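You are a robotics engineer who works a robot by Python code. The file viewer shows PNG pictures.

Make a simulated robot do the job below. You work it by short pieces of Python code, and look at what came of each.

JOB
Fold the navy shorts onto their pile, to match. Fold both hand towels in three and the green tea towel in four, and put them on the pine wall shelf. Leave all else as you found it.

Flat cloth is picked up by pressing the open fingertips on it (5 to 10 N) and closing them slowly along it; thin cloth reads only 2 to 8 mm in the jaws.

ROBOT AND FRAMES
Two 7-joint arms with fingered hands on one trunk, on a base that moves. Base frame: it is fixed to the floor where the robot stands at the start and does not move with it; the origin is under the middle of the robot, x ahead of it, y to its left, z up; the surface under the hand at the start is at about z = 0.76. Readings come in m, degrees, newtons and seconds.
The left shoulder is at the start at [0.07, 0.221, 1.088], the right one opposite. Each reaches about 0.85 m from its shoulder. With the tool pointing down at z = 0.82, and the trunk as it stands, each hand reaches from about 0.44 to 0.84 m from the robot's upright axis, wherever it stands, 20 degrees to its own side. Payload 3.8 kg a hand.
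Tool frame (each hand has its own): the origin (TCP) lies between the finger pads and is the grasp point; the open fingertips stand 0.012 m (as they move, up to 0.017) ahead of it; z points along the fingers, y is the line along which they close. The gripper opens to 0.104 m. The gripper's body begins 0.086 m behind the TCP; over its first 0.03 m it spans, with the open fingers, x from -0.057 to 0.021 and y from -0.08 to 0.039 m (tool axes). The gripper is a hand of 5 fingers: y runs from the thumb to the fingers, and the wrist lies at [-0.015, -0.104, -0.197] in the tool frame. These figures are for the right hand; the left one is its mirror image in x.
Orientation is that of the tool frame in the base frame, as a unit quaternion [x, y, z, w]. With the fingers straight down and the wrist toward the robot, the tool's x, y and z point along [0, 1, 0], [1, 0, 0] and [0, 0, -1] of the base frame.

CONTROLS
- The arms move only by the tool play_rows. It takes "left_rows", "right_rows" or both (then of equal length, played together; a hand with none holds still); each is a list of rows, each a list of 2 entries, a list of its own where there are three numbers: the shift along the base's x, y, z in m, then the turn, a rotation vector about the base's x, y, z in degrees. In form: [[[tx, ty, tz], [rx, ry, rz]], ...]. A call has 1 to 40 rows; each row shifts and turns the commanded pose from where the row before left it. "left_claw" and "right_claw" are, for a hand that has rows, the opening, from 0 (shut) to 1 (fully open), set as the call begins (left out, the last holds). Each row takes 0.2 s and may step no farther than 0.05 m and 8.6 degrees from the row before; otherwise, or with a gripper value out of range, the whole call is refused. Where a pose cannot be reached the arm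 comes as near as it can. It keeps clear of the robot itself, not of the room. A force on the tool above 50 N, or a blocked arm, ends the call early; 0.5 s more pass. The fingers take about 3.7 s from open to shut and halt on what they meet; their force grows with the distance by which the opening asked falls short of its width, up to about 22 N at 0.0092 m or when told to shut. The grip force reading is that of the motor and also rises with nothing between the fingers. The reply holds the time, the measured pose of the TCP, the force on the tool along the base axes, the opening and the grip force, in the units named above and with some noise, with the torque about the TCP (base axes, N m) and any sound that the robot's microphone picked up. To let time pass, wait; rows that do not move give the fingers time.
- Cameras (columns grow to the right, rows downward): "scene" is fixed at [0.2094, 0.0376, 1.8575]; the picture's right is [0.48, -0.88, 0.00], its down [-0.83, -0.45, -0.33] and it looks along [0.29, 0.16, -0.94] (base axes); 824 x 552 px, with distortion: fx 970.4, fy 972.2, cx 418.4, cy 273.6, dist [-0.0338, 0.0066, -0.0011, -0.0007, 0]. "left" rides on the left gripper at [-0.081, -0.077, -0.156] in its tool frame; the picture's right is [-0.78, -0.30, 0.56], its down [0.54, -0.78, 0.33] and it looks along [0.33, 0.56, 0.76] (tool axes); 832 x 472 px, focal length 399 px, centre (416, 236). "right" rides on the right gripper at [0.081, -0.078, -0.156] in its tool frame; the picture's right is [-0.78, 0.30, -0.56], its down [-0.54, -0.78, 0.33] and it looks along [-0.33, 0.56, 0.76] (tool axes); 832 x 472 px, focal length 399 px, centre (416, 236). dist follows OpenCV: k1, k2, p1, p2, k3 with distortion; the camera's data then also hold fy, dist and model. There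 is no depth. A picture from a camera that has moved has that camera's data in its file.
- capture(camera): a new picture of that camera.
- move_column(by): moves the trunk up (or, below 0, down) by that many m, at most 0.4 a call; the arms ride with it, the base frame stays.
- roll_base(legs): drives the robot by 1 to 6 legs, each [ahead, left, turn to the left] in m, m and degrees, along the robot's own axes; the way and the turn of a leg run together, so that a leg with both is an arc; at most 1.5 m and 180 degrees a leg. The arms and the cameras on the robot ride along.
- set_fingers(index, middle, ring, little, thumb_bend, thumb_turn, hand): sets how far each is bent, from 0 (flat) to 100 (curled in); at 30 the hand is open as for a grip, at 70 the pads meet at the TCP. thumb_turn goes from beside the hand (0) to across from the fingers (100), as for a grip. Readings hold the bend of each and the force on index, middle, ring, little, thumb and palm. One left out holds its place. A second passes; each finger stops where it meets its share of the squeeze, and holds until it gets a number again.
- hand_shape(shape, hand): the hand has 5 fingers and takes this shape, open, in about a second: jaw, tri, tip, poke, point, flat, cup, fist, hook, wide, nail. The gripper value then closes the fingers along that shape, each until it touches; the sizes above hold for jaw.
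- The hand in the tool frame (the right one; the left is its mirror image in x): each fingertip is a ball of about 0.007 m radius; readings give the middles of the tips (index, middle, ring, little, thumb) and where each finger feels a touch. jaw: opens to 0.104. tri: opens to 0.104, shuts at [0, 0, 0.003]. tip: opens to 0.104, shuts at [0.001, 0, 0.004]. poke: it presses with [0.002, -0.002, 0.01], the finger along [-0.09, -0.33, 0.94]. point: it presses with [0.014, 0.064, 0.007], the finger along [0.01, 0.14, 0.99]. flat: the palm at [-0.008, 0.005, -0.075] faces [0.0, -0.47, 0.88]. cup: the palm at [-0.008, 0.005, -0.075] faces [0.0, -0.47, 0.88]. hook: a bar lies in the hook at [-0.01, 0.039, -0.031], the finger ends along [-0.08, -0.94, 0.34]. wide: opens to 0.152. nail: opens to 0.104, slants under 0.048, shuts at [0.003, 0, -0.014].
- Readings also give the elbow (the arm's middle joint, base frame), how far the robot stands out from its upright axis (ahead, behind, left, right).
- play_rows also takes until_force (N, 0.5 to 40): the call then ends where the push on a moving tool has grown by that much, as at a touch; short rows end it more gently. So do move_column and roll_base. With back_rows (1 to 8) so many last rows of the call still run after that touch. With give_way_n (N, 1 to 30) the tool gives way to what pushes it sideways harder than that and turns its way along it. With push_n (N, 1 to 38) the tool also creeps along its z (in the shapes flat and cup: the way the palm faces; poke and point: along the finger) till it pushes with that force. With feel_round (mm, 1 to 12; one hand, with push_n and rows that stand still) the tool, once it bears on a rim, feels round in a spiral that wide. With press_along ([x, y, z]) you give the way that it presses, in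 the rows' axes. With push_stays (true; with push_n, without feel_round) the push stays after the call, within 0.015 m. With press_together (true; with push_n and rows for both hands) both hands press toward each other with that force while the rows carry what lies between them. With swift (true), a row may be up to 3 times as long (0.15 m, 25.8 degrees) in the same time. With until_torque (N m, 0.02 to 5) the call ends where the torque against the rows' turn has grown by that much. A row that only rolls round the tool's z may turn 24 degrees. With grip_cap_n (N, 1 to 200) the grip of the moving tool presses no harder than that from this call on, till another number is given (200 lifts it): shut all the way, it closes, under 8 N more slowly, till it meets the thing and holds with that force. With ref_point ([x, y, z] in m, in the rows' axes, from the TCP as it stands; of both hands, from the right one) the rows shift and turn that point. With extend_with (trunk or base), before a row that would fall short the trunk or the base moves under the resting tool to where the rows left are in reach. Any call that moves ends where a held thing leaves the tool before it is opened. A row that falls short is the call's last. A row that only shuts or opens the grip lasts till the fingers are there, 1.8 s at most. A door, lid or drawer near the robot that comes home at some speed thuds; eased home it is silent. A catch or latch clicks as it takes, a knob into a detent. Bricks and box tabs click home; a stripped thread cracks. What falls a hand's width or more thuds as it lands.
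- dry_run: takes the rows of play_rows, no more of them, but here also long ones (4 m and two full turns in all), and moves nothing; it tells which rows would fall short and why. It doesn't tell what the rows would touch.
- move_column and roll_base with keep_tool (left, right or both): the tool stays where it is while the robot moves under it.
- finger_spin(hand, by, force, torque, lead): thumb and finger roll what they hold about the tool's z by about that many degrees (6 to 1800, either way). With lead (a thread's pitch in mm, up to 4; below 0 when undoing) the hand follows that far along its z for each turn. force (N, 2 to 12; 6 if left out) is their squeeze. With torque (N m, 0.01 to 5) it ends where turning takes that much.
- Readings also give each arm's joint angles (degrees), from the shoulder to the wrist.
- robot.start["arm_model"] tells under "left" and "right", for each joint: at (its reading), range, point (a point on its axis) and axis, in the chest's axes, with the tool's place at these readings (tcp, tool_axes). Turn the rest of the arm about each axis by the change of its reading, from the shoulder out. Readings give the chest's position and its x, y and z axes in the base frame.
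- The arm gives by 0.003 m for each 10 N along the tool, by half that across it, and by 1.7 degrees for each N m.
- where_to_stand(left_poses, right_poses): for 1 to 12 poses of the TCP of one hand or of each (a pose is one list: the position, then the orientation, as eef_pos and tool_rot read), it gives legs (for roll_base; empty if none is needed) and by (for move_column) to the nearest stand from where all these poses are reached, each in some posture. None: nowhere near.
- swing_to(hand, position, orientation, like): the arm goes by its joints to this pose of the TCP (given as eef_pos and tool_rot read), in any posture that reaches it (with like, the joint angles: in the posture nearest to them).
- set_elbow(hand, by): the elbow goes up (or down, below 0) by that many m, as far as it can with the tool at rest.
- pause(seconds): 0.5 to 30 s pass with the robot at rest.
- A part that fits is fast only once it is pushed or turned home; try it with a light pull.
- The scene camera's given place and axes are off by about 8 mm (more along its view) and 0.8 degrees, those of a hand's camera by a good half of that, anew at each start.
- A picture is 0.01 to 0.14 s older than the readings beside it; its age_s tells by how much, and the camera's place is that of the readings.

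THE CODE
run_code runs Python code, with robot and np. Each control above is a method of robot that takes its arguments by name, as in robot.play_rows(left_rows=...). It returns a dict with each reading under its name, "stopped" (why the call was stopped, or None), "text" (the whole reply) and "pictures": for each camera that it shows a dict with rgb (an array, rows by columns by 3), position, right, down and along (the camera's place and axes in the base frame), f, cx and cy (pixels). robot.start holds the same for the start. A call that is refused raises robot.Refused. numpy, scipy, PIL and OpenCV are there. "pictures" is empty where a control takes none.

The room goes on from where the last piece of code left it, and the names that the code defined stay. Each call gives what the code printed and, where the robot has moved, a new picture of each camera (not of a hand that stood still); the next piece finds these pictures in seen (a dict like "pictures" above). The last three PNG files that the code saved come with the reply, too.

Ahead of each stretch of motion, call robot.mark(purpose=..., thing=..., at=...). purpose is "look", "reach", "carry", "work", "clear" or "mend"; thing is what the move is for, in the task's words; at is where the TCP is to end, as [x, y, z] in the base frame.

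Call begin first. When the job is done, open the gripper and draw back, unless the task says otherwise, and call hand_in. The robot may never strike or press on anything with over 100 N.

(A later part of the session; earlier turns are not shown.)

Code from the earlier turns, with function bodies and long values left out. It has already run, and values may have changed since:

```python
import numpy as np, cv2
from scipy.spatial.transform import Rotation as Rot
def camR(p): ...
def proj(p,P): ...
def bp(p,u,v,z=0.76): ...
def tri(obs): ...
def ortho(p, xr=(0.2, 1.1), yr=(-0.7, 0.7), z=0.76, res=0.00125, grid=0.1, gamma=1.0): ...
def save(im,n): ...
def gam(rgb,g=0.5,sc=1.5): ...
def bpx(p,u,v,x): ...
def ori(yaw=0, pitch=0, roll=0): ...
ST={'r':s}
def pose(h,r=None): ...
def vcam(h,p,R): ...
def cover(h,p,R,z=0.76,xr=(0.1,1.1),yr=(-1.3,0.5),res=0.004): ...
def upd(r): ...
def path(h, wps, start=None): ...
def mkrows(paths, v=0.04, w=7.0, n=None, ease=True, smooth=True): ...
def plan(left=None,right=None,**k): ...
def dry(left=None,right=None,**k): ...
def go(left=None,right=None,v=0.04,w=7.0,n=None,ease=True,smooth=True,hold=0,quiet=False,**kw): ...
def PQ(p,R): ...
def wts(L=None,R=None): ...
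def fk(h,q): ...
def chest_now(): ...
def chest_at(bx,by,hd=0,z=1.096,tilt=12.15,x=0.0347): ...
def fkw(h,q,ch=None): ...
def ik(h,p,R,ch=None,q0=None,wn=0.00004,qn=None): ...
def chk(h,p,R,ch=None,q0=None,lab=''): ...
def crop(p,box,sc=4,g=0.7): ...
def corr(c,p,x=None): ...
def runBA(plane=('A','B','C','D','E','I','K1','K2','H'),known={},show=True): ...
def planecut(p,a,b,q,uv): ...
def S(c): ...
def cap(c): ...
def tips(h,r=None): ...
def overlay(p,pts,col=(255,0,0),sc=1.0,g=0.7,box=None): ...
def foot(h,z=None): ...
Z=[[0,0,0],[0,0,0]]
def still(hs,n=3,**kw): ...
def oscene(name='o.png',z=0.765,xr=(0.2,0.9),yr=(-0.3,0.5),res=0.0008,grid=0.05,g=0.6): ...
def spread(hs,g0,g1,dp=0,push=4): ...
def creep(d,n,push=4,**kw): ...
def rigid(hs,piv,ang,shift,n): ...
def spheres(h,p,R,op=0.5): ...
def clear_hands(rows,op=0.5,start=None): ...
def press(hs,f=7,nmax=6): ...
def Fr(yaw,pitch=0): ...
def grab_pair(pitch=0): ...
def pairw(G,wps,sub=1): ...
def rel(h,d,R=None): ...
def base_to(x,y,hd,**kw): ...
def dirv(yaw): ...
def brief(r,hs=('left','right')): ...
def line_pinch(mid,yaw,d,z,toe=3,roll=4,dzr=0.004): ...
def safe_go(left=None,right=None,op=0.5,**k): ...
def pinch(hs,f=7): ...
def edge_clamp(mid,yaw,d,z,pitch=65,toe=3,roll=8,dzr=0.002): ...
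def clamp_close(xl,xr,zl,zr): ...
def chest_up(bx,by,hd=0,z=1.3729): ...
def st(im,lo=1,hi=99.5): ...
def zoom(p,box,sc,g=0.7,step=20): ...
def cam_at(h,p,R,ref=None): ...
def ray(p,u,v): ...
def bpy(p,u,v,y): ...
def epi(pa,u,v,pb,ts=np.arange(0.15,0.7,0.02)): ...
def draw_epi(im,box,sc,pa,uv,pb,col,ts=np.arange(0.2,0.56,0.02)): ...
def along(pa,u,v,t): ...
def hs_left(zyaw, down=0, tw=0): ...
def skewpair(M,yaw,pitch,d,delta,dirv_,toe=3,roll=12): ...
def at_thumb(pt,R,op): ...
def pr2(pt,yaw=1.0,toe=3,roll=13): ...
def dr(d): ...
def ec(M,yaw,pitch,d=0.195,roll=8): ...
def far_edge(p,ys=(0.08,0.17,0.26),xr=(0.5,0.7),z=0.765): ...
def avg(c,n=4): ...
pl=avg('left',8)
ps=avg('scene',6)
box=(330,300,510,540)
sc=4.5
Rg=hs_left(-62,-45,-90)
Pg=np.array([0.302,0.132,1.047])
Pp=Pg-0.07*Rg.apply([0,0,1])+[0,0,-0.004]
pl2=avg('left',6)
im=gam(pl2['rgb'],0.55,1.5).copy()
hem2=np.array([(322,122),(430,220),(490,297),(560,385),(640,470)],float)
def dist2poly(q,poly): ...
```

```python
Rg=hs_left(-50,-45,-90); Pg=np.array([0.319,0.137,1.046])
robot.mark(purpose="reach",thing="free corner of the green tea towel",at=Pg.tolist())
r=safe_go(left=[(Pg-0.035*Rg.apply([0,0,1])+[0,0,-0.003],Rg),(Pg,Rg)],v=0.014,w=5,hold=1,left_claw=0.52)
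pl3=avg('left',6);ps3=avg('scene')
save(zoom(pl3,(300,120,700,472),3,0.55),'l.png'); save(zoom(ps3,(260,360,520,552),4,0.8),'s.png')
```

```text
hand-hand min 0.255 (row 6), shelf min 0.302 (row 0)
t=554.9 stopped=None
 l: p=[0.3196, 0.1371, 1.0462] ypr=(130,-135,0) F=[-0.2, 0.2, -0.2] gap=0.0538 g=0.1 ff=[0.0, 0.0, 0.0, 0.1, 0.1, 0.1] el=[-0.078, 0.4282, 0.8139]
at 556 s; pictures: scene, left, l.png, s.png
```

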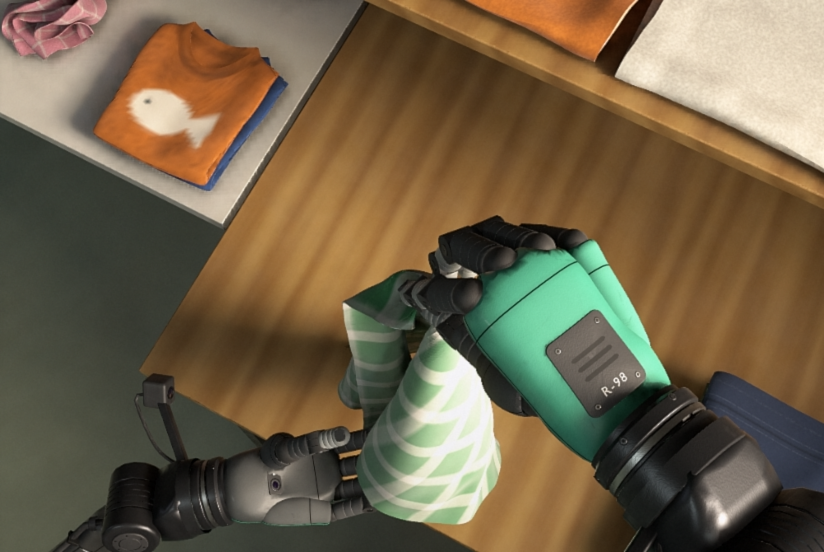

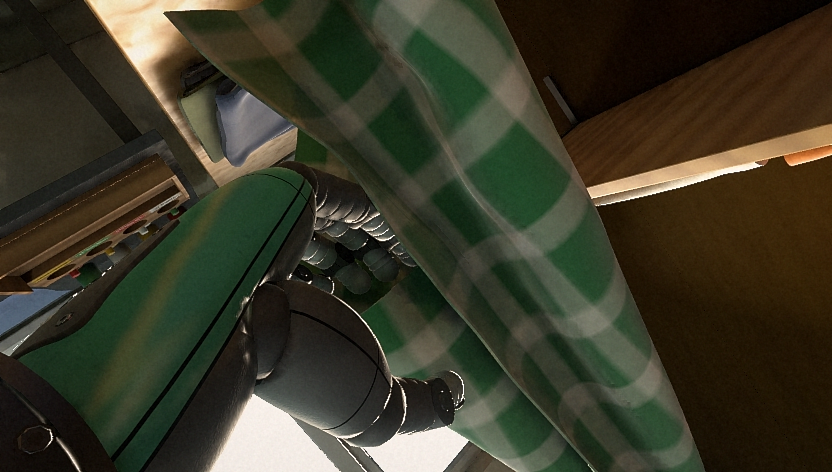

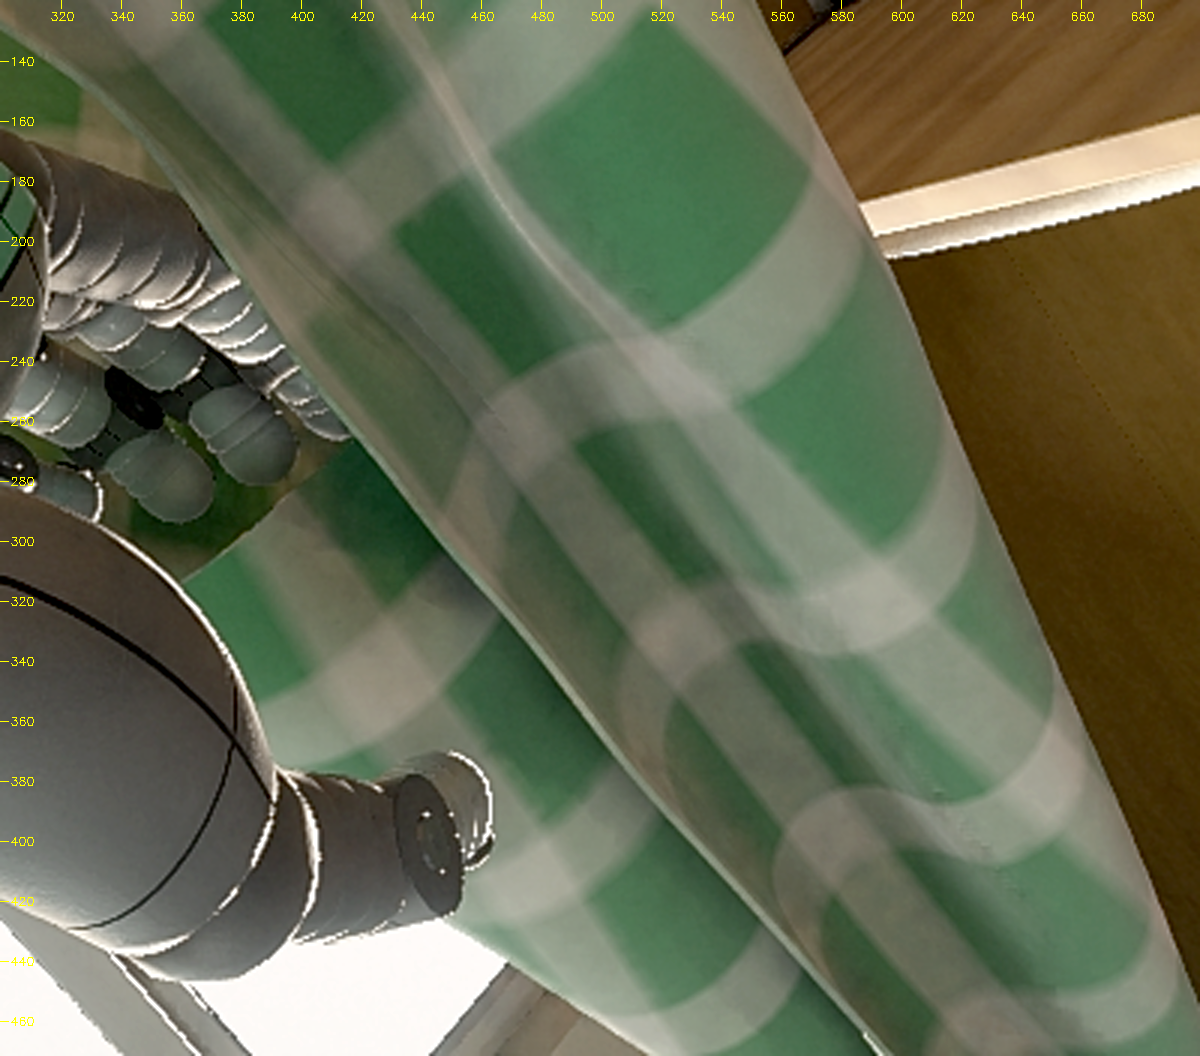

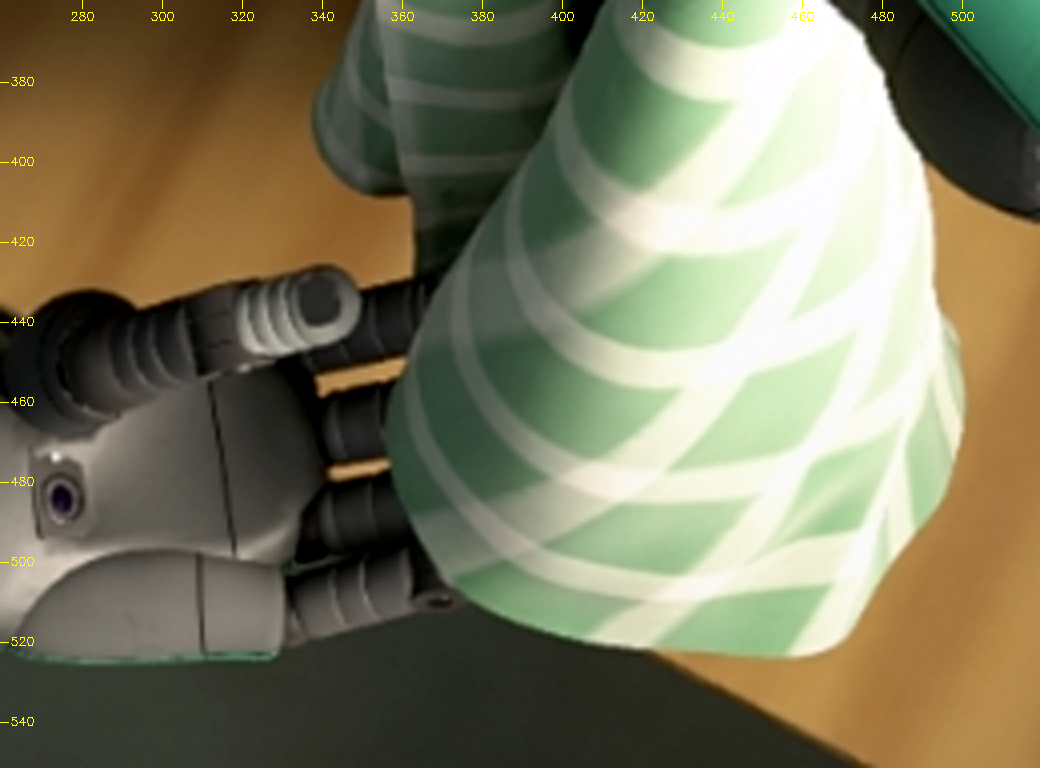

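```python
robot.mark(purpose="reach",thing="free corner of the green tea towel",at=[0.323,0.136,1.05])
rows=[[[0.001,-0.0003,0.0015],[0,0,0]]]*3+[Z]*8
r=upd(robot.play_rows(left_rows=rows,left_claw=0)); brief(r)
pl3=avg('left',6);ps3=avg('scene')
save(zoom(pl3,(300,120,700,472),3,0.55),'l.png')
```

```text
t=558.2 stopped=None
 l: p=[0.3223, 0.1367, 1.0504] ypr=(130,-135,0) F=[-0.2, 0.2, 0.1] gap=0.0 g=21.8 ff=[0.1, 0.0, 0.0, 0.1, 0.0, 0.0] el=[-0.0741, 0.426, 0.8151]
 r: p=[0.3603, 0.1102, 1.3496] ypr=(68,42,5) F=[-0.2, -0.7, -0.8] gap=0.0 g=22.0 ff=[0.2, 0.0, 0.0, 0.0, 0.0, 0.0] el=[0.106, -0.0978, 1.1621]
at 561 s; pictures: scene, left, l.png
```

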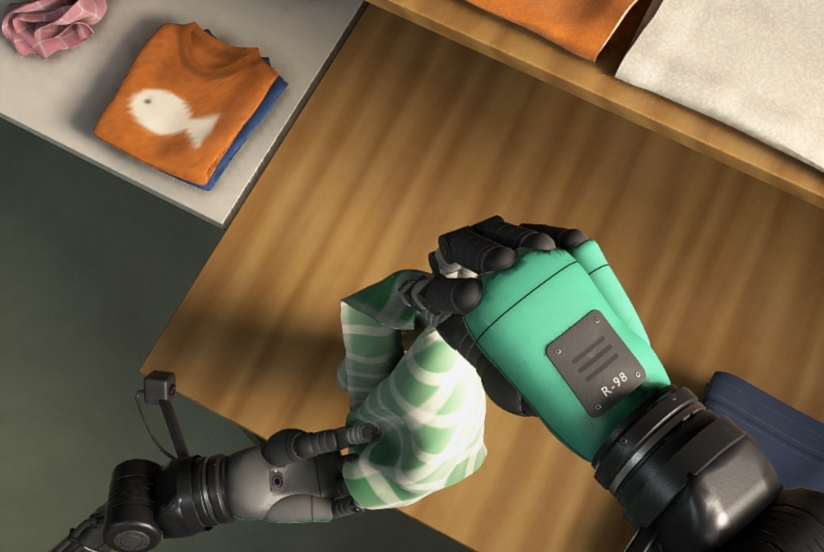

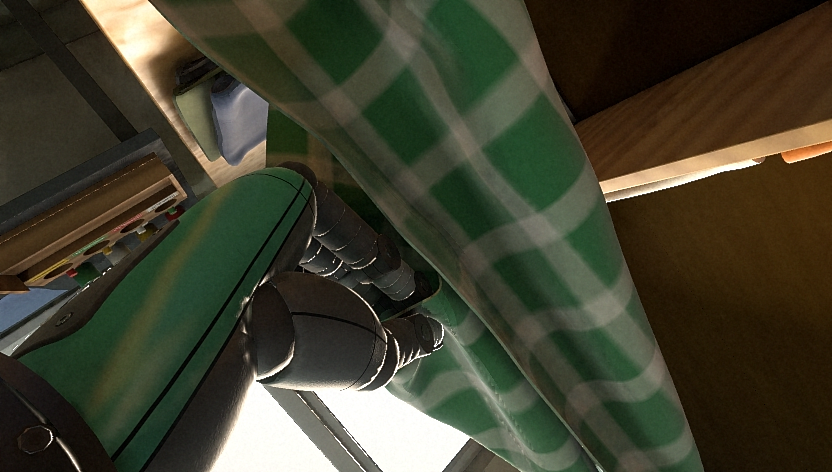

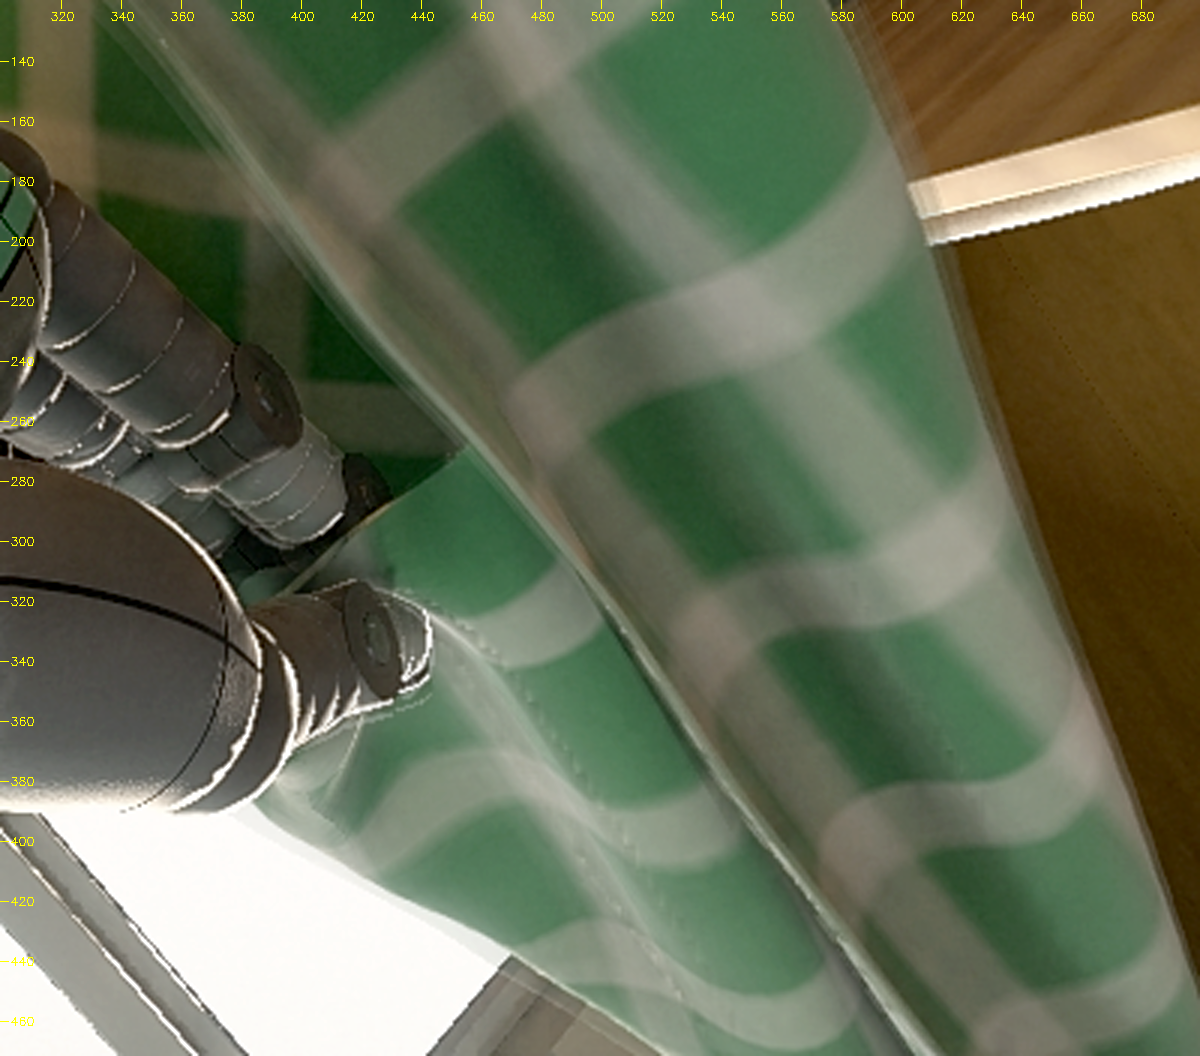

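```python
robot.mark(purpose="work",thing="green tea towel: spread it by two corners",at=[0.26,0.315,1.29])
L=[((0.27,0.19,1.075),hs_left(-58,-42,-75)),((0.255,0.275,1.17),hs_left(-66,-25,-40)),((0.26,0.315,1.29),hs_left(-72,-5,0))]
Rr=[((0.335,0.09,1.34),ori(50,42,5)),((0.295,0.05,1.32),ori(22,40,5)),((0.26,0.025,1.29),ori(-10,36,5))]
r=safe_go(left=L,right=Rr,op=0,v=0.025,w=6,hold=5)
pl=avg('left');pr_=avg('right');ps=avg('scene')
save(gam(pl['rgb'],0.6,1.5),'l.png');save(gam(pr_['rgb'],0.7,1.5),'r.png');save(gam(ps['rgb'],0.8,1.5),'s.png')
```

```text
hand-hand min 0.207 (row 17), shelf min 0.301 (row 0)
t=566.5 stopped=None
 l: p=[0.2601, 0.3151, 1.2902] ypr=(-166,-176,-85) F=[-0.7, -1.3, -0.4] gap=0.0 g=21.4 ff=[0.1, 0.0, 0.0, 0.1, 0.0, 0.0] el=[-0.0069, 0.6201, 0.9872]
 r: p=[0.2592, 0.0254, 1.2902] ypr=(-10,36,5) F=[-0.1, 0.3, -0.6] gap=0.0 g=22.2 ff=[0.0, 0.0, 0.0, 0.0, 0.0, 0.0] el=[0.0629, -0.2009, 1.1589]
at 568 s; pictures: scene, right, left, l.png, r.png, s.png
```

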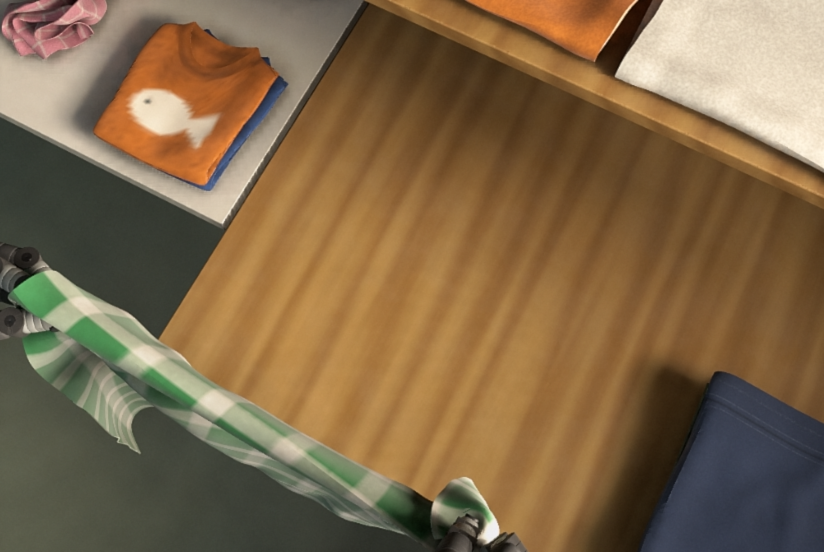

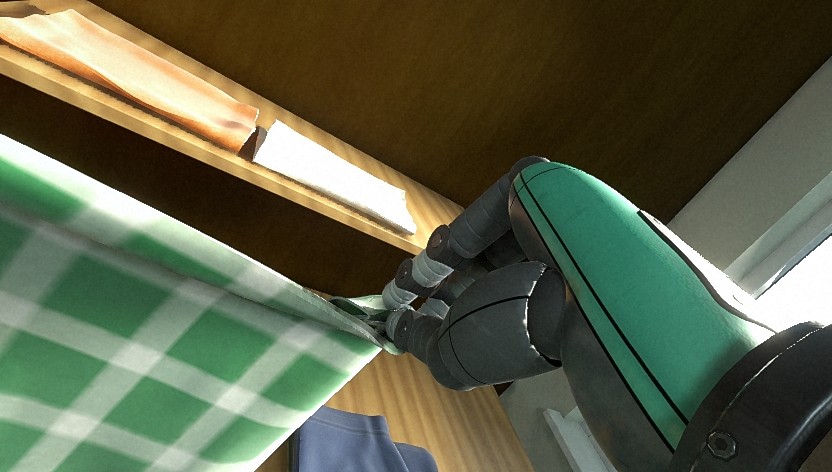

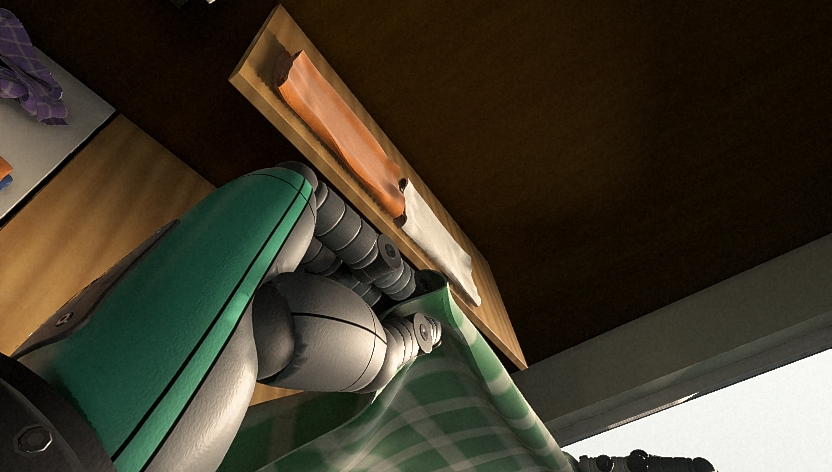

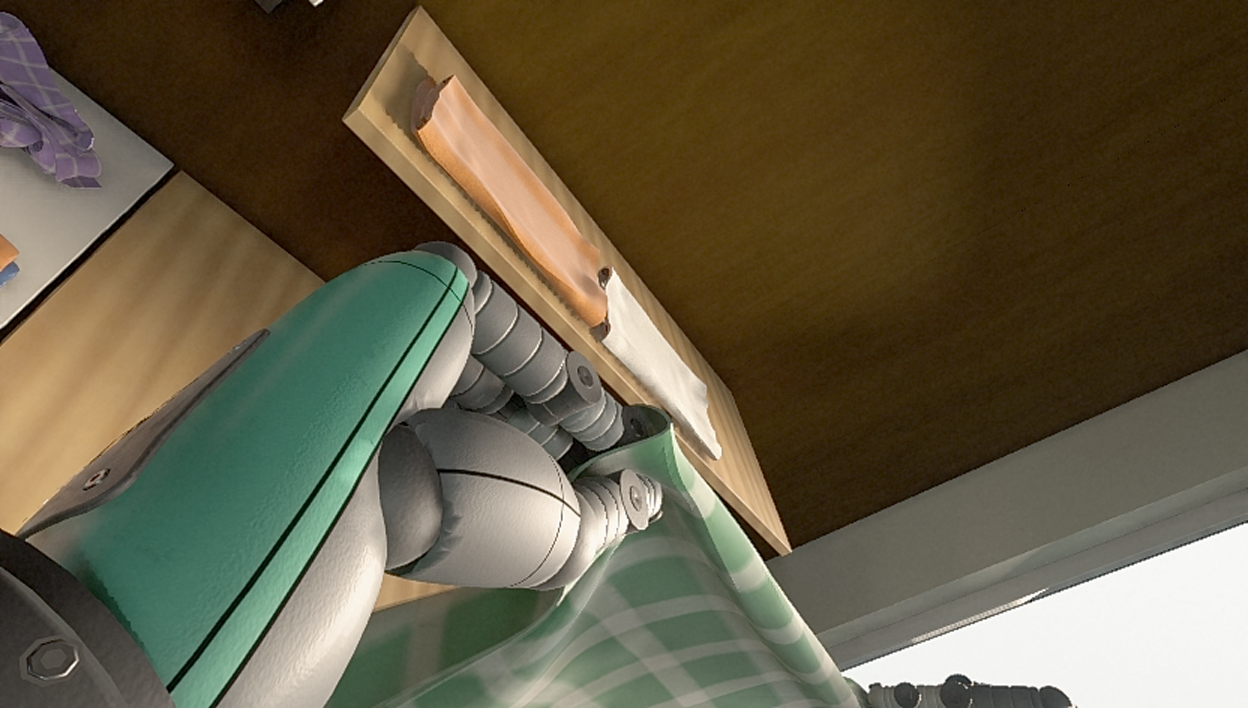

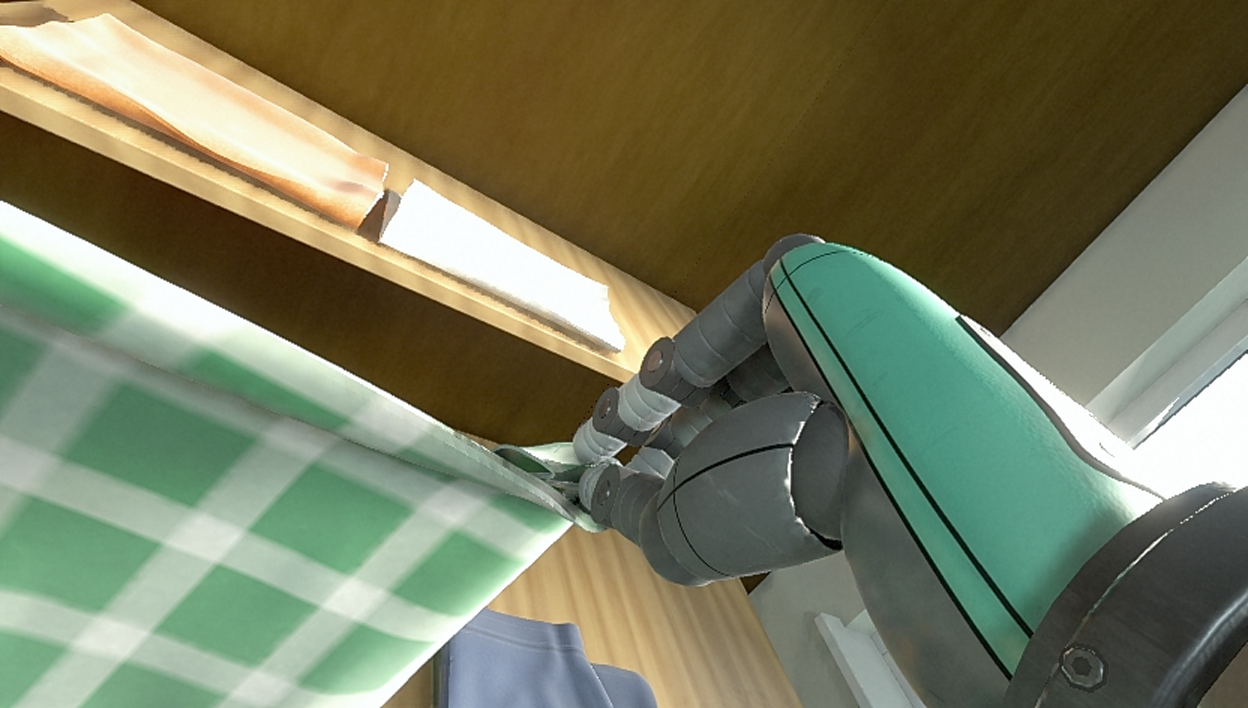

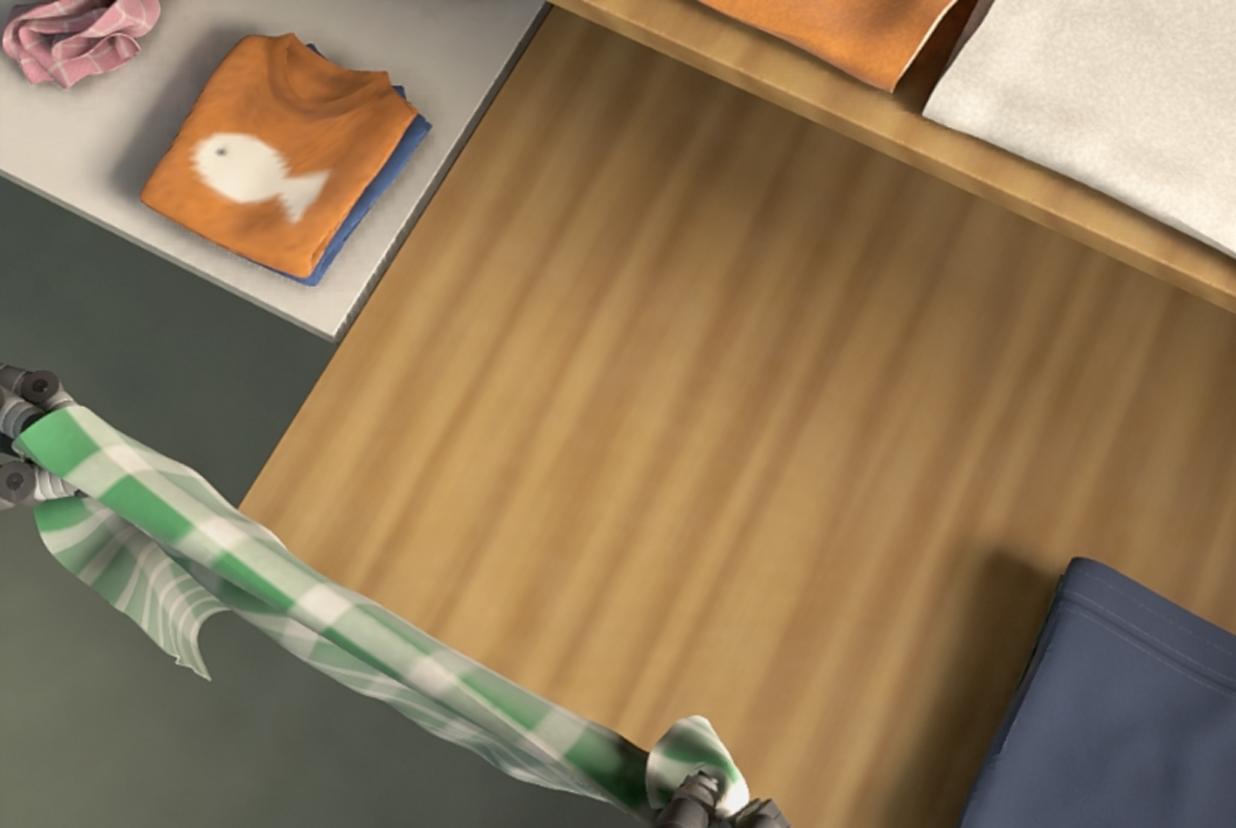

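```python
def orthox(p,x=0.26,yr=(-0.1,0.45),zr=(0.75,1.35),res=0.0008,g=0.7):
    ys=np.arange(yr[1],yr[0],-res); zz=np.arange(zr[1],zr[0],-res); Zz,Y=np.meshgrid(zz,ys,indexing='ij')
    uv=np.nan_to_num(proj(p,np.stack([np.full_like(Y,x),Y,Zz],-1)),nan=-10).astype(np.float32)
    im=cv2.remap(gam(p['rgb'],g,1),uv[...,0],uv[...,1],cv2.INTER_LINEAR)
    for y in np.arange(-0.1,0.5,0.05): c=int((yr[1]-y)/res); cv2.line(im,(c,0),(c,10),(255,255,0),1); cv2.putText(im,'%.2f'%y,(c,22),0,0.4,(255,255,0),1)
    for z in np.arange(0.75,1.4,0.05): c=int((zr[1]-z)/res); cv2.line(im,(0,c),(10,c),(255,255,0),1); cv2.putText(im,'%.2f'%z,(12,c),0,0.4,(255,255,0),1)
    return im
save(orthox(pr_),'r.png'); save(zoom(ps,(0,240,540,552),2.4,0.8),'s.png')
for uv in ((140,452),(140,408),(380,525),(320,505),(240,467)): print(uv,bp(ps,*uv,0.83).round(3),bp(ps,*uv,1.0).round(3))
```

```text
(140, 452) [0.212 0.362 0.83 ] [0.212 0.308 1.   ]
(140, 408) [0.251 0.388 0.83 ] [0.244 0.33  1.   ]
(380, 525) [0.27  0.104 0.83 ] [0.261 0.093 1.   ]
(320, 505) [0.257 0.169 0.83 ] [0.25  0.147 1.   ]
(240, 467) [0.25  0.262 0.83 ] [0.244 0.225 1.   ]
at 568 s; pictures: r.png, s.png
```

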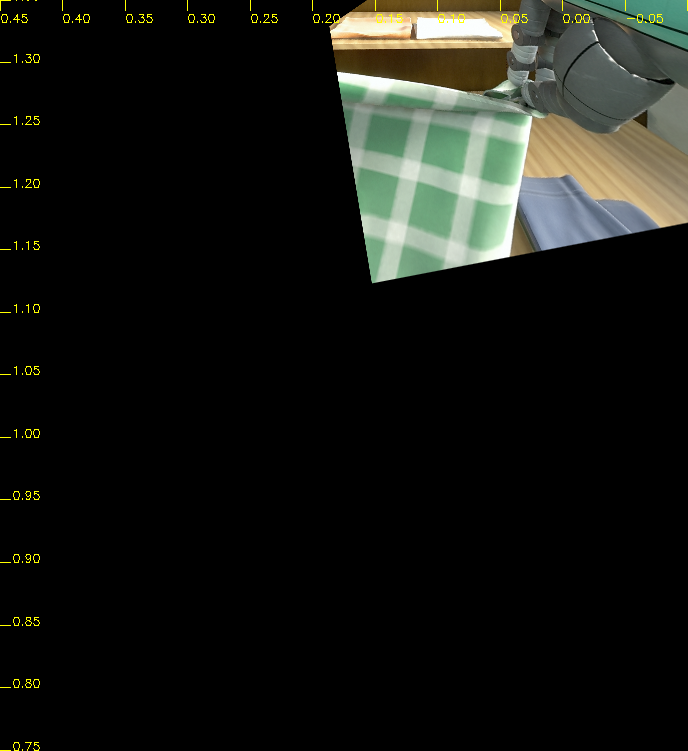

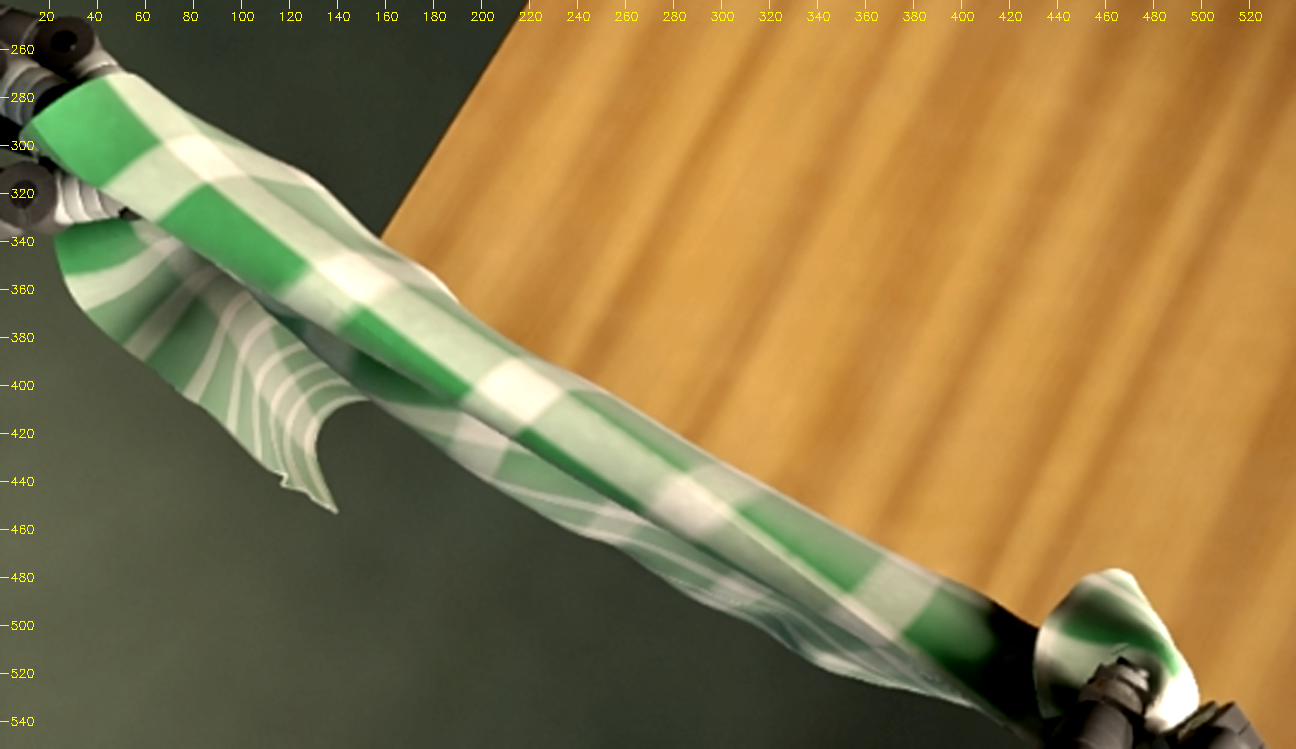

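```python
q0=np.array(ST['r']['right_joint angles']);print(q0)
for yaw in (-40,-60,-80,-100):
    for pt in (36,10):
        chk('right',(0.26,0.02,1.32),ori(yaw,pt,5),q0=q0,lab='now yaw%d p%d'%(yaw,pt))
for yaw in (-60,-80,-100):
    for pt in (36,10):
        chk('right',(0.26,0.02,1.32),ori(yaw,pt,5),ch=chest_at(-0.2,0.35,-30),q0=q0,lab='hd-30 yaw%d p%d'%(yaw,pt))
for yaw in (-60,-80,-100):
    for pt in (36,10):
        chk('right',(0.58,0.02,0.93),ori(yaw,pt,5),ch=chest_at(-0.2,0.35,-30),q0=q0,lab='hd-30 yaw%d p%d'%(yaw,pt))
        chk('right',(0.58,0.02,0.93),ori(yaw,pt,5),q0=q0,lab='now yaw%d p%d'%(yaw,pt))
print(ST['r']['stands out'])
```

```text
[ 112.8   37.2  -43.3  115.3   42.4 -112.4   57.5]
now yaw-40 p36 r [0.26 0.02 1.32] err 0.000 0.0 q [ 161   30 -100   98   67 -111   88] el [-0.03 -0.16  1.32] wr [0.09 0.13 1.42]
now yaw-40 p10 r [0.26 0.02 1.32] err 0.000 0.0 q [ 161   27 -100   77   89 -110   78] el [-0.03 -0.14  1.32] wr [0.14 0.08 1.49]
now yaw-60 p36 r [0.26 0.02 1.32] err 0.000 0.1 q [ 170   13 -119   83   81 -115   96] el [-0.05 -0.08  1.36] wr [0.14 0.18 1.42]
now yaw-60 p10 r [0.26 0.02 1.32] err 0.000 0.0 q [ 167   15 -116   67   98 -115   89] el [-0.04 -0.09  1.35] wr [0.17 0.12 1.49]
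now yaw-80 p36 r [0.26 0.02 1.32] err 0.014 1.7 q [ 170  -12 -147   57  103 -115   93] el [-0.04  0.04  1.34] wr [0.22 0.21 1.42]
now yaw-80 p10 r [0.26 0.02 1.32] err 0.009 0.9 q [ 170   -6 -147   47  121 -115   90] el [-0.04  0.01  1.35] wr [0.22 0.15 1.49]
now yaw-100 p36 r [0.26 0.02 1.32] err 0.020 17.4 q [ 170  -11 -147   60  103 -115  100] el [-0.04  0.03  1.35] wr [0.22 0.21 1.41]
now yaw-100 p10 r [0.26 0.02 1.32] err 0.020 13.0 q [ 170   -5 -147   51  121 -115  106] el [-0.04  0.    1.35] wr [0.22 0.15 1.48]
hd-30 yaw-60 p36 r [0.26 0.02 1.32] err 0.000 0.0 q [ 151   14  -92   81   60 -105   83] el [-0.1  -0.01  1.31] wr [0.14 0.18 1.42]
hd-30 yaw-60 p10 r [0.26 0.02 1.32] err 0.000 0.0 q [ 152    8  -91   54   82 -106   69] el [-0.09  0.02  1.31] wr [0.17 0.12 1.49]
hd-30 yaw-80 p36 r [0.26 0.02 1.32] err 0.000 0.0 q [ 159   -3 -112   61   74 -110   89] el [-0.08  0.07  1.33] wr [0.2  0.21 1.42]
hd-30 yaw-80 p10 r [0.26 0.02 1.32] err 0.000 0.0 q [ 156   -7 -111   35   93 -110   76] el [-0.06  0.09  1.31] wr [0.21 0.15 1.49]
hd-30 yaw-100 p36 r [0.26 0.02 1.32] err 0.002 1.6 q [ 155  -23 -135   30   88 -115   83] el [-0.03  0.15  1.28] wr [0.26 0.22 1.41]
hd-30 yaw-100 p10 r [0.26 0.02 1.32] err 0.008 4.5 q [ 154  -23 -147   13  119 -115   78] el [-0.03  0.14  1.28] wr [0.23 0.16 1.48]
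hd-30 yaw-60 p36 r [0.58 0.02 0.93] err 0.042 16.0 q [ 95 -23 -90  16   8 -51  98] el [0.04 0.12 1.05] wr [0.37 0.14 1.02]
now yaw-60 p36 r [0.58 0.02 0.93] err 0.018 9.1 q [ 94 -12 -80  11   3 -72  99] el [0.1  0.05 1.06] wr [0.41 0.15 1.03]
hd-30 yaw-60 p10 r [0.58 0.02 0.93] err 0.049 19.1 q [ 99 -23 -80  11  31 -49  81] el [0.05 0.11 1.08] wr [0.38 0.1  1.07]
now yaw-60 p10 r [0.58 0.02 0.93] err 0.020 10.0 q [101  -8 -79  11  32 -69  87] el [0.11 0.03 1.09] wr [0.43 0.1  1.09]
hd-30 yaw-80 p36 r [0.58 0.02 0.93] err 0.061 27.2 q [ 95 -23 -90  19  10 -62 105] el [0.04 0.12 1.06] wr [0.37 0.15 1.02]
now yaw-80 p36 r [0.58 0.02 0.93] err 0.040 21.0 q [ 95 -13 -79  11   4 -80 106] el [0.1  0.05 1.06] wr [0.41 0.16 1.03]
hd-30 yaw-80 p10 r [0.58 0.02 0.93] err 0.061 26.1 q [100 -23 -89  13  38 -57  98] el [0.05 0.12 1.08] wr [0.38 0.12 1.07]
now yaw-80 p10 r [0.58 0.02 0.93] err 0.034 18.0 q [101  -9 -80  11  32 -76 102] el [0.11 0.03 1.09] wr [0.43 0.11 1.09]
hd-30 yaw-100 p36 r [0.58 0.02 0.93] err 0.080 39.2 q [ 96 -23 -90  20  14 -71 112] el [0.05 0.12 1.06] wr [0.37 0.16 1.03]
now yaw-100 p36 r [0.58 0.02 0.93] err 0.060 33.2 q [ 94 -14 -64  11  -7 -87 112] el [0.1  0.06 1.07] wr [0.41 0.16 1.04]
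hd-30 yaw-100 p10 r [0.58 0.02 0.93] err 0.074 34.3 q [101 -23 -90  14  39 -65 112] el [0.05 0.12 1.08] wr [0.38 0.13 1.08]
now yaw-100 p10 r [0.58 0.02 0.93] err 0.049 26.5 q [ 99 -10 -56  11  10 -84 115] el [0.11 0.03 1.09] wr [0.43 0.12 1.1 ]
[0.53, 0.35, 0.52, 0.46]
at 568 s; pictures: none, as the robot has not moved
```

```python
for yaw in (-50,-70,-90):
    for pt in (20,40,60):
        chk('right',(0.28,0.0,1.28),ori(yaw,pt,5),ch=chest_up(-0.24,0.184),lab='up yaw%d p%d'%(yaw,pt))
for yaw in (-50,-70):
    for pt,ro in ((50,5),(65,5),(45,-25),(45,30)):
        chk('right',(0.28,-0.02,1.27),ori(yaw,pt,ro),q0=q0,lab='now yaw%d p%d r%d'%(yaw,pt,ro))
for yaw,pt in ((-50,45),(-60,50),(-70,55)):
    dry(right=[((0.28,0.02,1.28),ori(yaw,pt,5))])
```

```text
up yaw-50 p20 r [0.28 0.   1.28] err 0.000 0.0 q [  38  -13  -17  108  -54 -107   37] el [-0.03  0.04  1.17] wr [0.15 0.11 1.43]
up yaw-50 p40 r [0.28 0.   1.28] err 0.000 0.0 q [ 30  -5 -28 111 -64 -98  47] el [-0.06  0.    1.14] wr [0.13 0.14 1.36]
up yaw-50 p60 r [0.28 0.   1.28] err 0.000 0.0 q [ 28   5 -39 108 -76 -94  60] el [-0.07 -0.05  1.12] wr [0.12 0.16 1.29]
up yaw-70 p20 r [0.28 0.   1.28] err 0.000 0.0 q [  44  -19  -15   94  -70 -113   50] el [-0.02  0.06  1.19] wr [0.2  0.15 1.43]
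up yaw-70 p40 r [0.28 0.   1.28] err 0.000 0.0 q [  38  -14  -25   92  -81 -107   55] el [-0.04  0.05  1.17] wr [0.19 0.19 1.36]
up yaw-70 p60 r [0.28 0.   1.28] err 0.000 0.0 q [  34   -9  -32   87  -94 -102   62] el [-0.05  0.03  1.15] wr [0.19 0.2  1.29]
up yaw-90 p20 r [0.28 0.   1.28] err 0.008 5.9 q [  48  -23  -10   82  -82 -115   62] el [-0.01  0.08  1.21] wr [0.23 0.16 1.42]
up yaw-90 p40 r [0.28 0.   1.28] err 0.001 1.0 q [  48  -23  -14   70  -95 -115   66] el [-0.01  0.08  1.21] wr [0.25 0.21 1.36]
up yaw-90 p60 r [0.28 0.   1.28] err 0.000 0.0 q [  46  -20  -21   61 -106 -115   69] el [-0.02  0.07  1.2 ] wr [0.26 0.22 1.29]
now yaw-50 p50 r5 r [ 0.28 -0.02  1.27] err 0.000 0.0 q [ 164   28 -117  108   58 -113  102] el [-0.03 -0.15  1.32] wr [0.13 0.13 1.32]
now yaw-50 p65 r5 r [ 0.28 -0.02  1.27] err 0.000 0.0 q [ 167   23 -126  114   50 -115  110] el [-0.04 -0.13  1.34] wr [0.13 0.14 1.26]
now yaw-50 p45 r-25 r [ 0.28 -0.02  1.27] err 0.000 0.0 q [ 164   21 -119   98   65 -112   72] el [-0.03 -0.12  1.33] wr [0.15 0.15 1.34]
now yaw-50 p45 r30 r [ 0.28 -0.02  1.27] err 0.000 0.0 q [ 162   34 -113  113   58 -113  126] el [-0.04 -0.18  1.31] wr [0.11 0.11 1.32]
now yaw-70 p50 r5 r [ 0.28 -0.02  1.27] err 0.000 0.0 q [ 170    6 -134   91   79 -115  109] el [-0.04 -0.05  1.35] wr [0.19 0.18 1.32]
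now yaw-70 p65 r5 r [ 0.28 -0.02  1.27] err 0.007 0.7 q [ 170   -1 -142   94   73 -115  114] el [-0.04 -0.02  1.35] wr [0.2  0.19 1.26]
now yaw-70 p45 r-25 r [ 0.28 -0.02  1.27] err 0.000 0.0 q [ 166    2 -136   79   82 -115   76] el [-0.03 -0.03  1.35] wr [0.22 0.19 1.34]
now yaw-70 p45 r30 r [ 0.28 -0.02  1.27] err 0.003 0.6 q [ 170   13 -130   97   78 -115  135] el [-0.05 -0.09  1.35] wr [0.17 0.16 1.32]
7 rows: every row is in reach
right fingertips at the last pose, as now bent (base frame): [[0.29, 0.019, 1.28], [0.273, 0.009, 1.276], [0.26, 0.002, 1.278], [0.242, -0.003, 1.286], [0.278, 0.023, 1.271]]
9 rows: every row is in reach
right fingertips at the last pose, as now bent (base frame): [[0.29, 0.017, 1.28], [0.271, 0.011, 1.276], [0.257, 0.006, 1.277], [0.239, 0.005, 1.285], [0.279, 0.023, 1.271]]
11 rows: right hand would fall short: row 11 (row 11: joint 1, 6 at its end (1 is at the shoulder); short by 0.001 m and 3.0 degrees; another posture of the arm reaches the last pose; with extend_with the robot looks for a place from which the rows are in reach)
right fingertips at the last pose, as now bent (base frame): [[0.289, 0.017, 1.281], [0.27, 0.013, 1.277], [0.255, 0.011, 1.278], [0.236, 0.013, 1.285], [0.28, 0.023, 1.271]]
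at 568 s; pictures: scene
```

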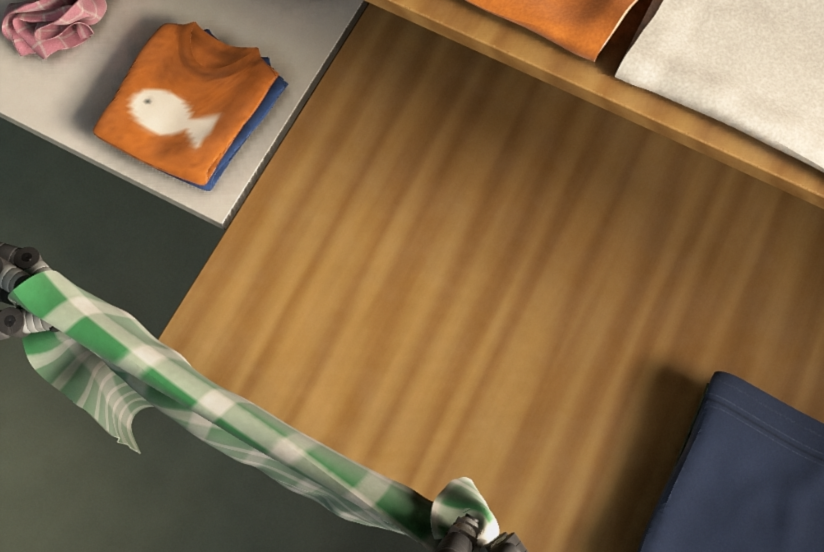

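```python
def hs_right(zyaw,down=0,ex=0):
    return Rot.from_euler('z',zyaw,degrees=True)*Rot.from_euler('y',down,degrees=True)*Rot.from_euler('x',90+ex,degrees=True)*ori(0,90,0)
Rt=hs_right(5,20,15)
chk('right',(0.27,0.02,1.285),Rt,q0=q0)
robot.mark(purpose="work",thing="green tea towel: untwist the held corner",at=[0.27,0.02,1.285])
r=safe_go(left=[((0.27,0.315,1.275),hs_left(-72,5,0))],right=[((0.27,0.02,1.285),Rt)],op=0,v=0.025,w=7,hold=6)
pl=avg('left');pr_=avg('right');ps=avg('scene')
save(gam(pl['rgb'],0.6,1.5),'l.png');save(gam(pr_['rgb'],0.7,1.5),'r.png');save(gam(ps['rgb'],0.8,1.5),'s.png')
```

```text
r [0.27  0.02  1.285] err 0.004 3.6 q [ 148   39  -88  111   67 -115  172] el [-0.   -0.2   1.27] wr [0.08 0.1  1.37]
hand-hand min 0.208 (row 0), shelf min 0.336 (row 14)
Traceback (most recent call last):
  File "code191", line 7, in <module>
    r=safe_go(left=[((0.27,0.315,1.275),hs_left(-72,5,0))],right=[((0.27,0.02,1.285),Rt)],op=0,v=0.025,w=7,hold=6)
  File "code73", line 6, in safe_go
    if 'every row' not in d['text']: raise RuntimeError('NOT MOVED: '+d['text'].split('\n')[0])
                                     ^^^^^^^^^^^^^^^^^^^^^^^^^^^^^^^^^^^^^^^^^^^^^^^^^^^^^^^^^^
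RuntimeError: NOT MOVED: right hand would fall short: row 15 (row 15: joint 6, 7 at its end (1 is at the shoulder); short by 0.001 m and 3.0 degrees; another posture of the arm reaches the last pose; with extend_with the robot looks for a place from which the rows are in reach)
at 568 s; pictures: scene
```

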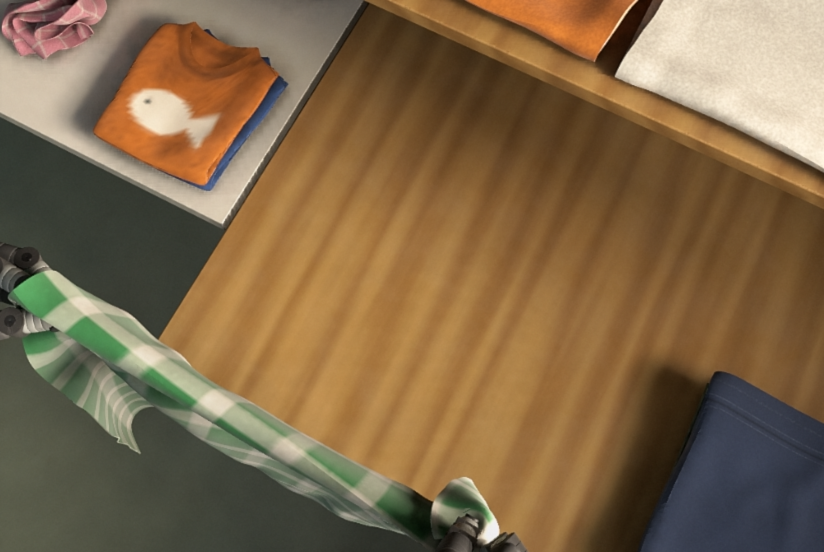

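```python
for zy,dn,ex in ((5,0,0),(20,0,0),(20,-10,10),(30,0,15),(20,10,0),(35,-10,25)):
    R=hs_right(zy,dn,ex); chk('right',(0.27,0.02,1.285),R,q0=q0,lab=str((zy,dn,ex)))
    rows=plan(right=[((0.27,0.02,1.285),R)],v=0.025,w=7); print('   ',robot.dry_run(**rows)['text'].split('\n')[0][:150])
```

```text
(5, 0, 0) r [0.27  0.02  1.285] err 0.000 0.0 q [  67  -11  -24  127  -54 -102   97] el [0.08 0.03 0.95] wr [0.06 0.11 1.27]
    right hand would fall short: row 15 (row 15: joint 6, 7 at its end (1 is at the shoulder); short by 0.002 m and 3.0 degrees; another posture of the ar
(20, 0, 0) r [0.27  0.02  1.285] err 0.000 0.0 q [  66   -8  -16  134  -33 -101   93] el [0.08 0.01 0.94] wr [0.05 0.05 1.27]
    every row is in reach
(20, -10, 10) r [0.27  0.02  1.285] err 0.000 0.0 q [ 63  -6 -18 135 -32 -98 109] el [ 0.07 -0.    0.93] wr [0.05 0.05 1.25]
    every row is in reach
(30, 0, 15) r [0.27  0.02  1.285] err 0.000 0.0 q [  89   41  -31  132   29 -107  151] el [ 0.06 -0.22  1.07] wr [0.05 0.01 1.3 ]
    every row is in reach
(20, 10, 0) r [0.27  0.02  1.285] err 0.000 0.0 q [ 119   50  -63  129   38 -108  154] el [ 0.02 -0.25  1.17] wr [0.05 0.05 1.3 ]
    every row is in reach
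(35, -10, 25) r [0.27  0.02  1.285] err 0.000 0.0 q [  72   21  -13  135   16 -105  141] el [ 0.08 -0.14  0.98] wr [ 0.05 -0.01  1.28]
    every row is in reach
at 568 s; pictures: scene
```

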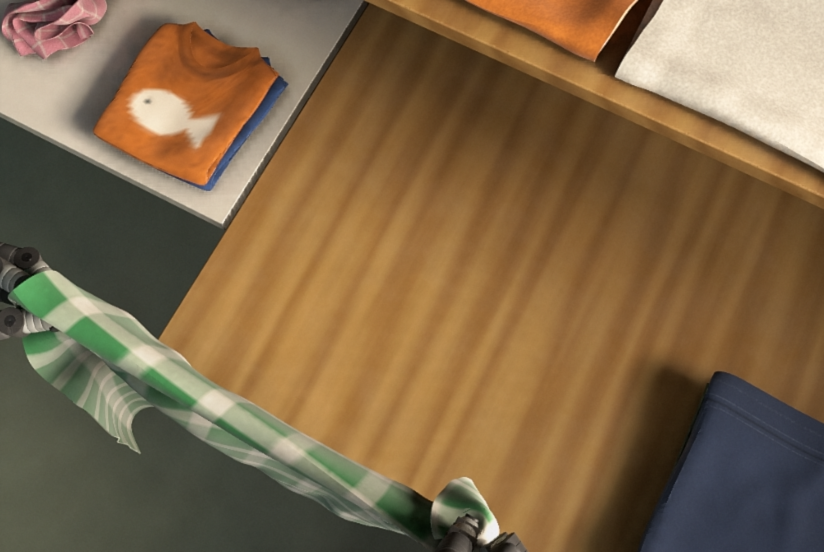

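```python
Rt=hs_right(18,-10,12)
robot.mark(purpose="work",thing="green tea towel: untwist the held corner",at=[0.29,0.02,1.285])
r=safe_go(left=[((0.29,0.315,1.275),hs_left(-72,5,0))],right=[((0.29,0.02,1.285),Rt)],op=0,v=0.025,w=7,hold=6)
print(r['right_joint angles'])
pl=avg('left');pr_=avg('right');ps=avg('scene')
save(gam(pl['rgb'],0.6,1.5),'l.png');save(gam(pr_['rgb'],0.7,1.5),'r.png');save(gam(ps['rgb'],0.8,1.5),'s.png')
```

```text
hand-hand min 0.212 (row 0), shelf min 0.316 (row 15)
t=573.0 stopped=None
 l: p=[0.2902, 0.315, 1.2755] ypr=(16,1,-85) F=[-0.3, -0.5, 0.0] gap=0.0 g=22.0 ff=[0.0, 0.1, 0.1, 0.0, 0.1, 0.0] el=[0.009, 0.6192, 1.0102]
 r: p=[0.2908, 0.0192, 1.2855] ypr=(158,-131,75) F=[-0.3, 0.2, -0.3] gap=0.0 g=21.8 ff=[0.1, 0.1, 0.0, 0.1, 0.1, 0.1] el=[0.079, -0.1771, 1.0279]
[82.8, 31.3, -36.5, 130.9, -2.1, -108.4, 149.1]
at 573 s; pictures: scene, right, left, l.png, r.png, s.png
```

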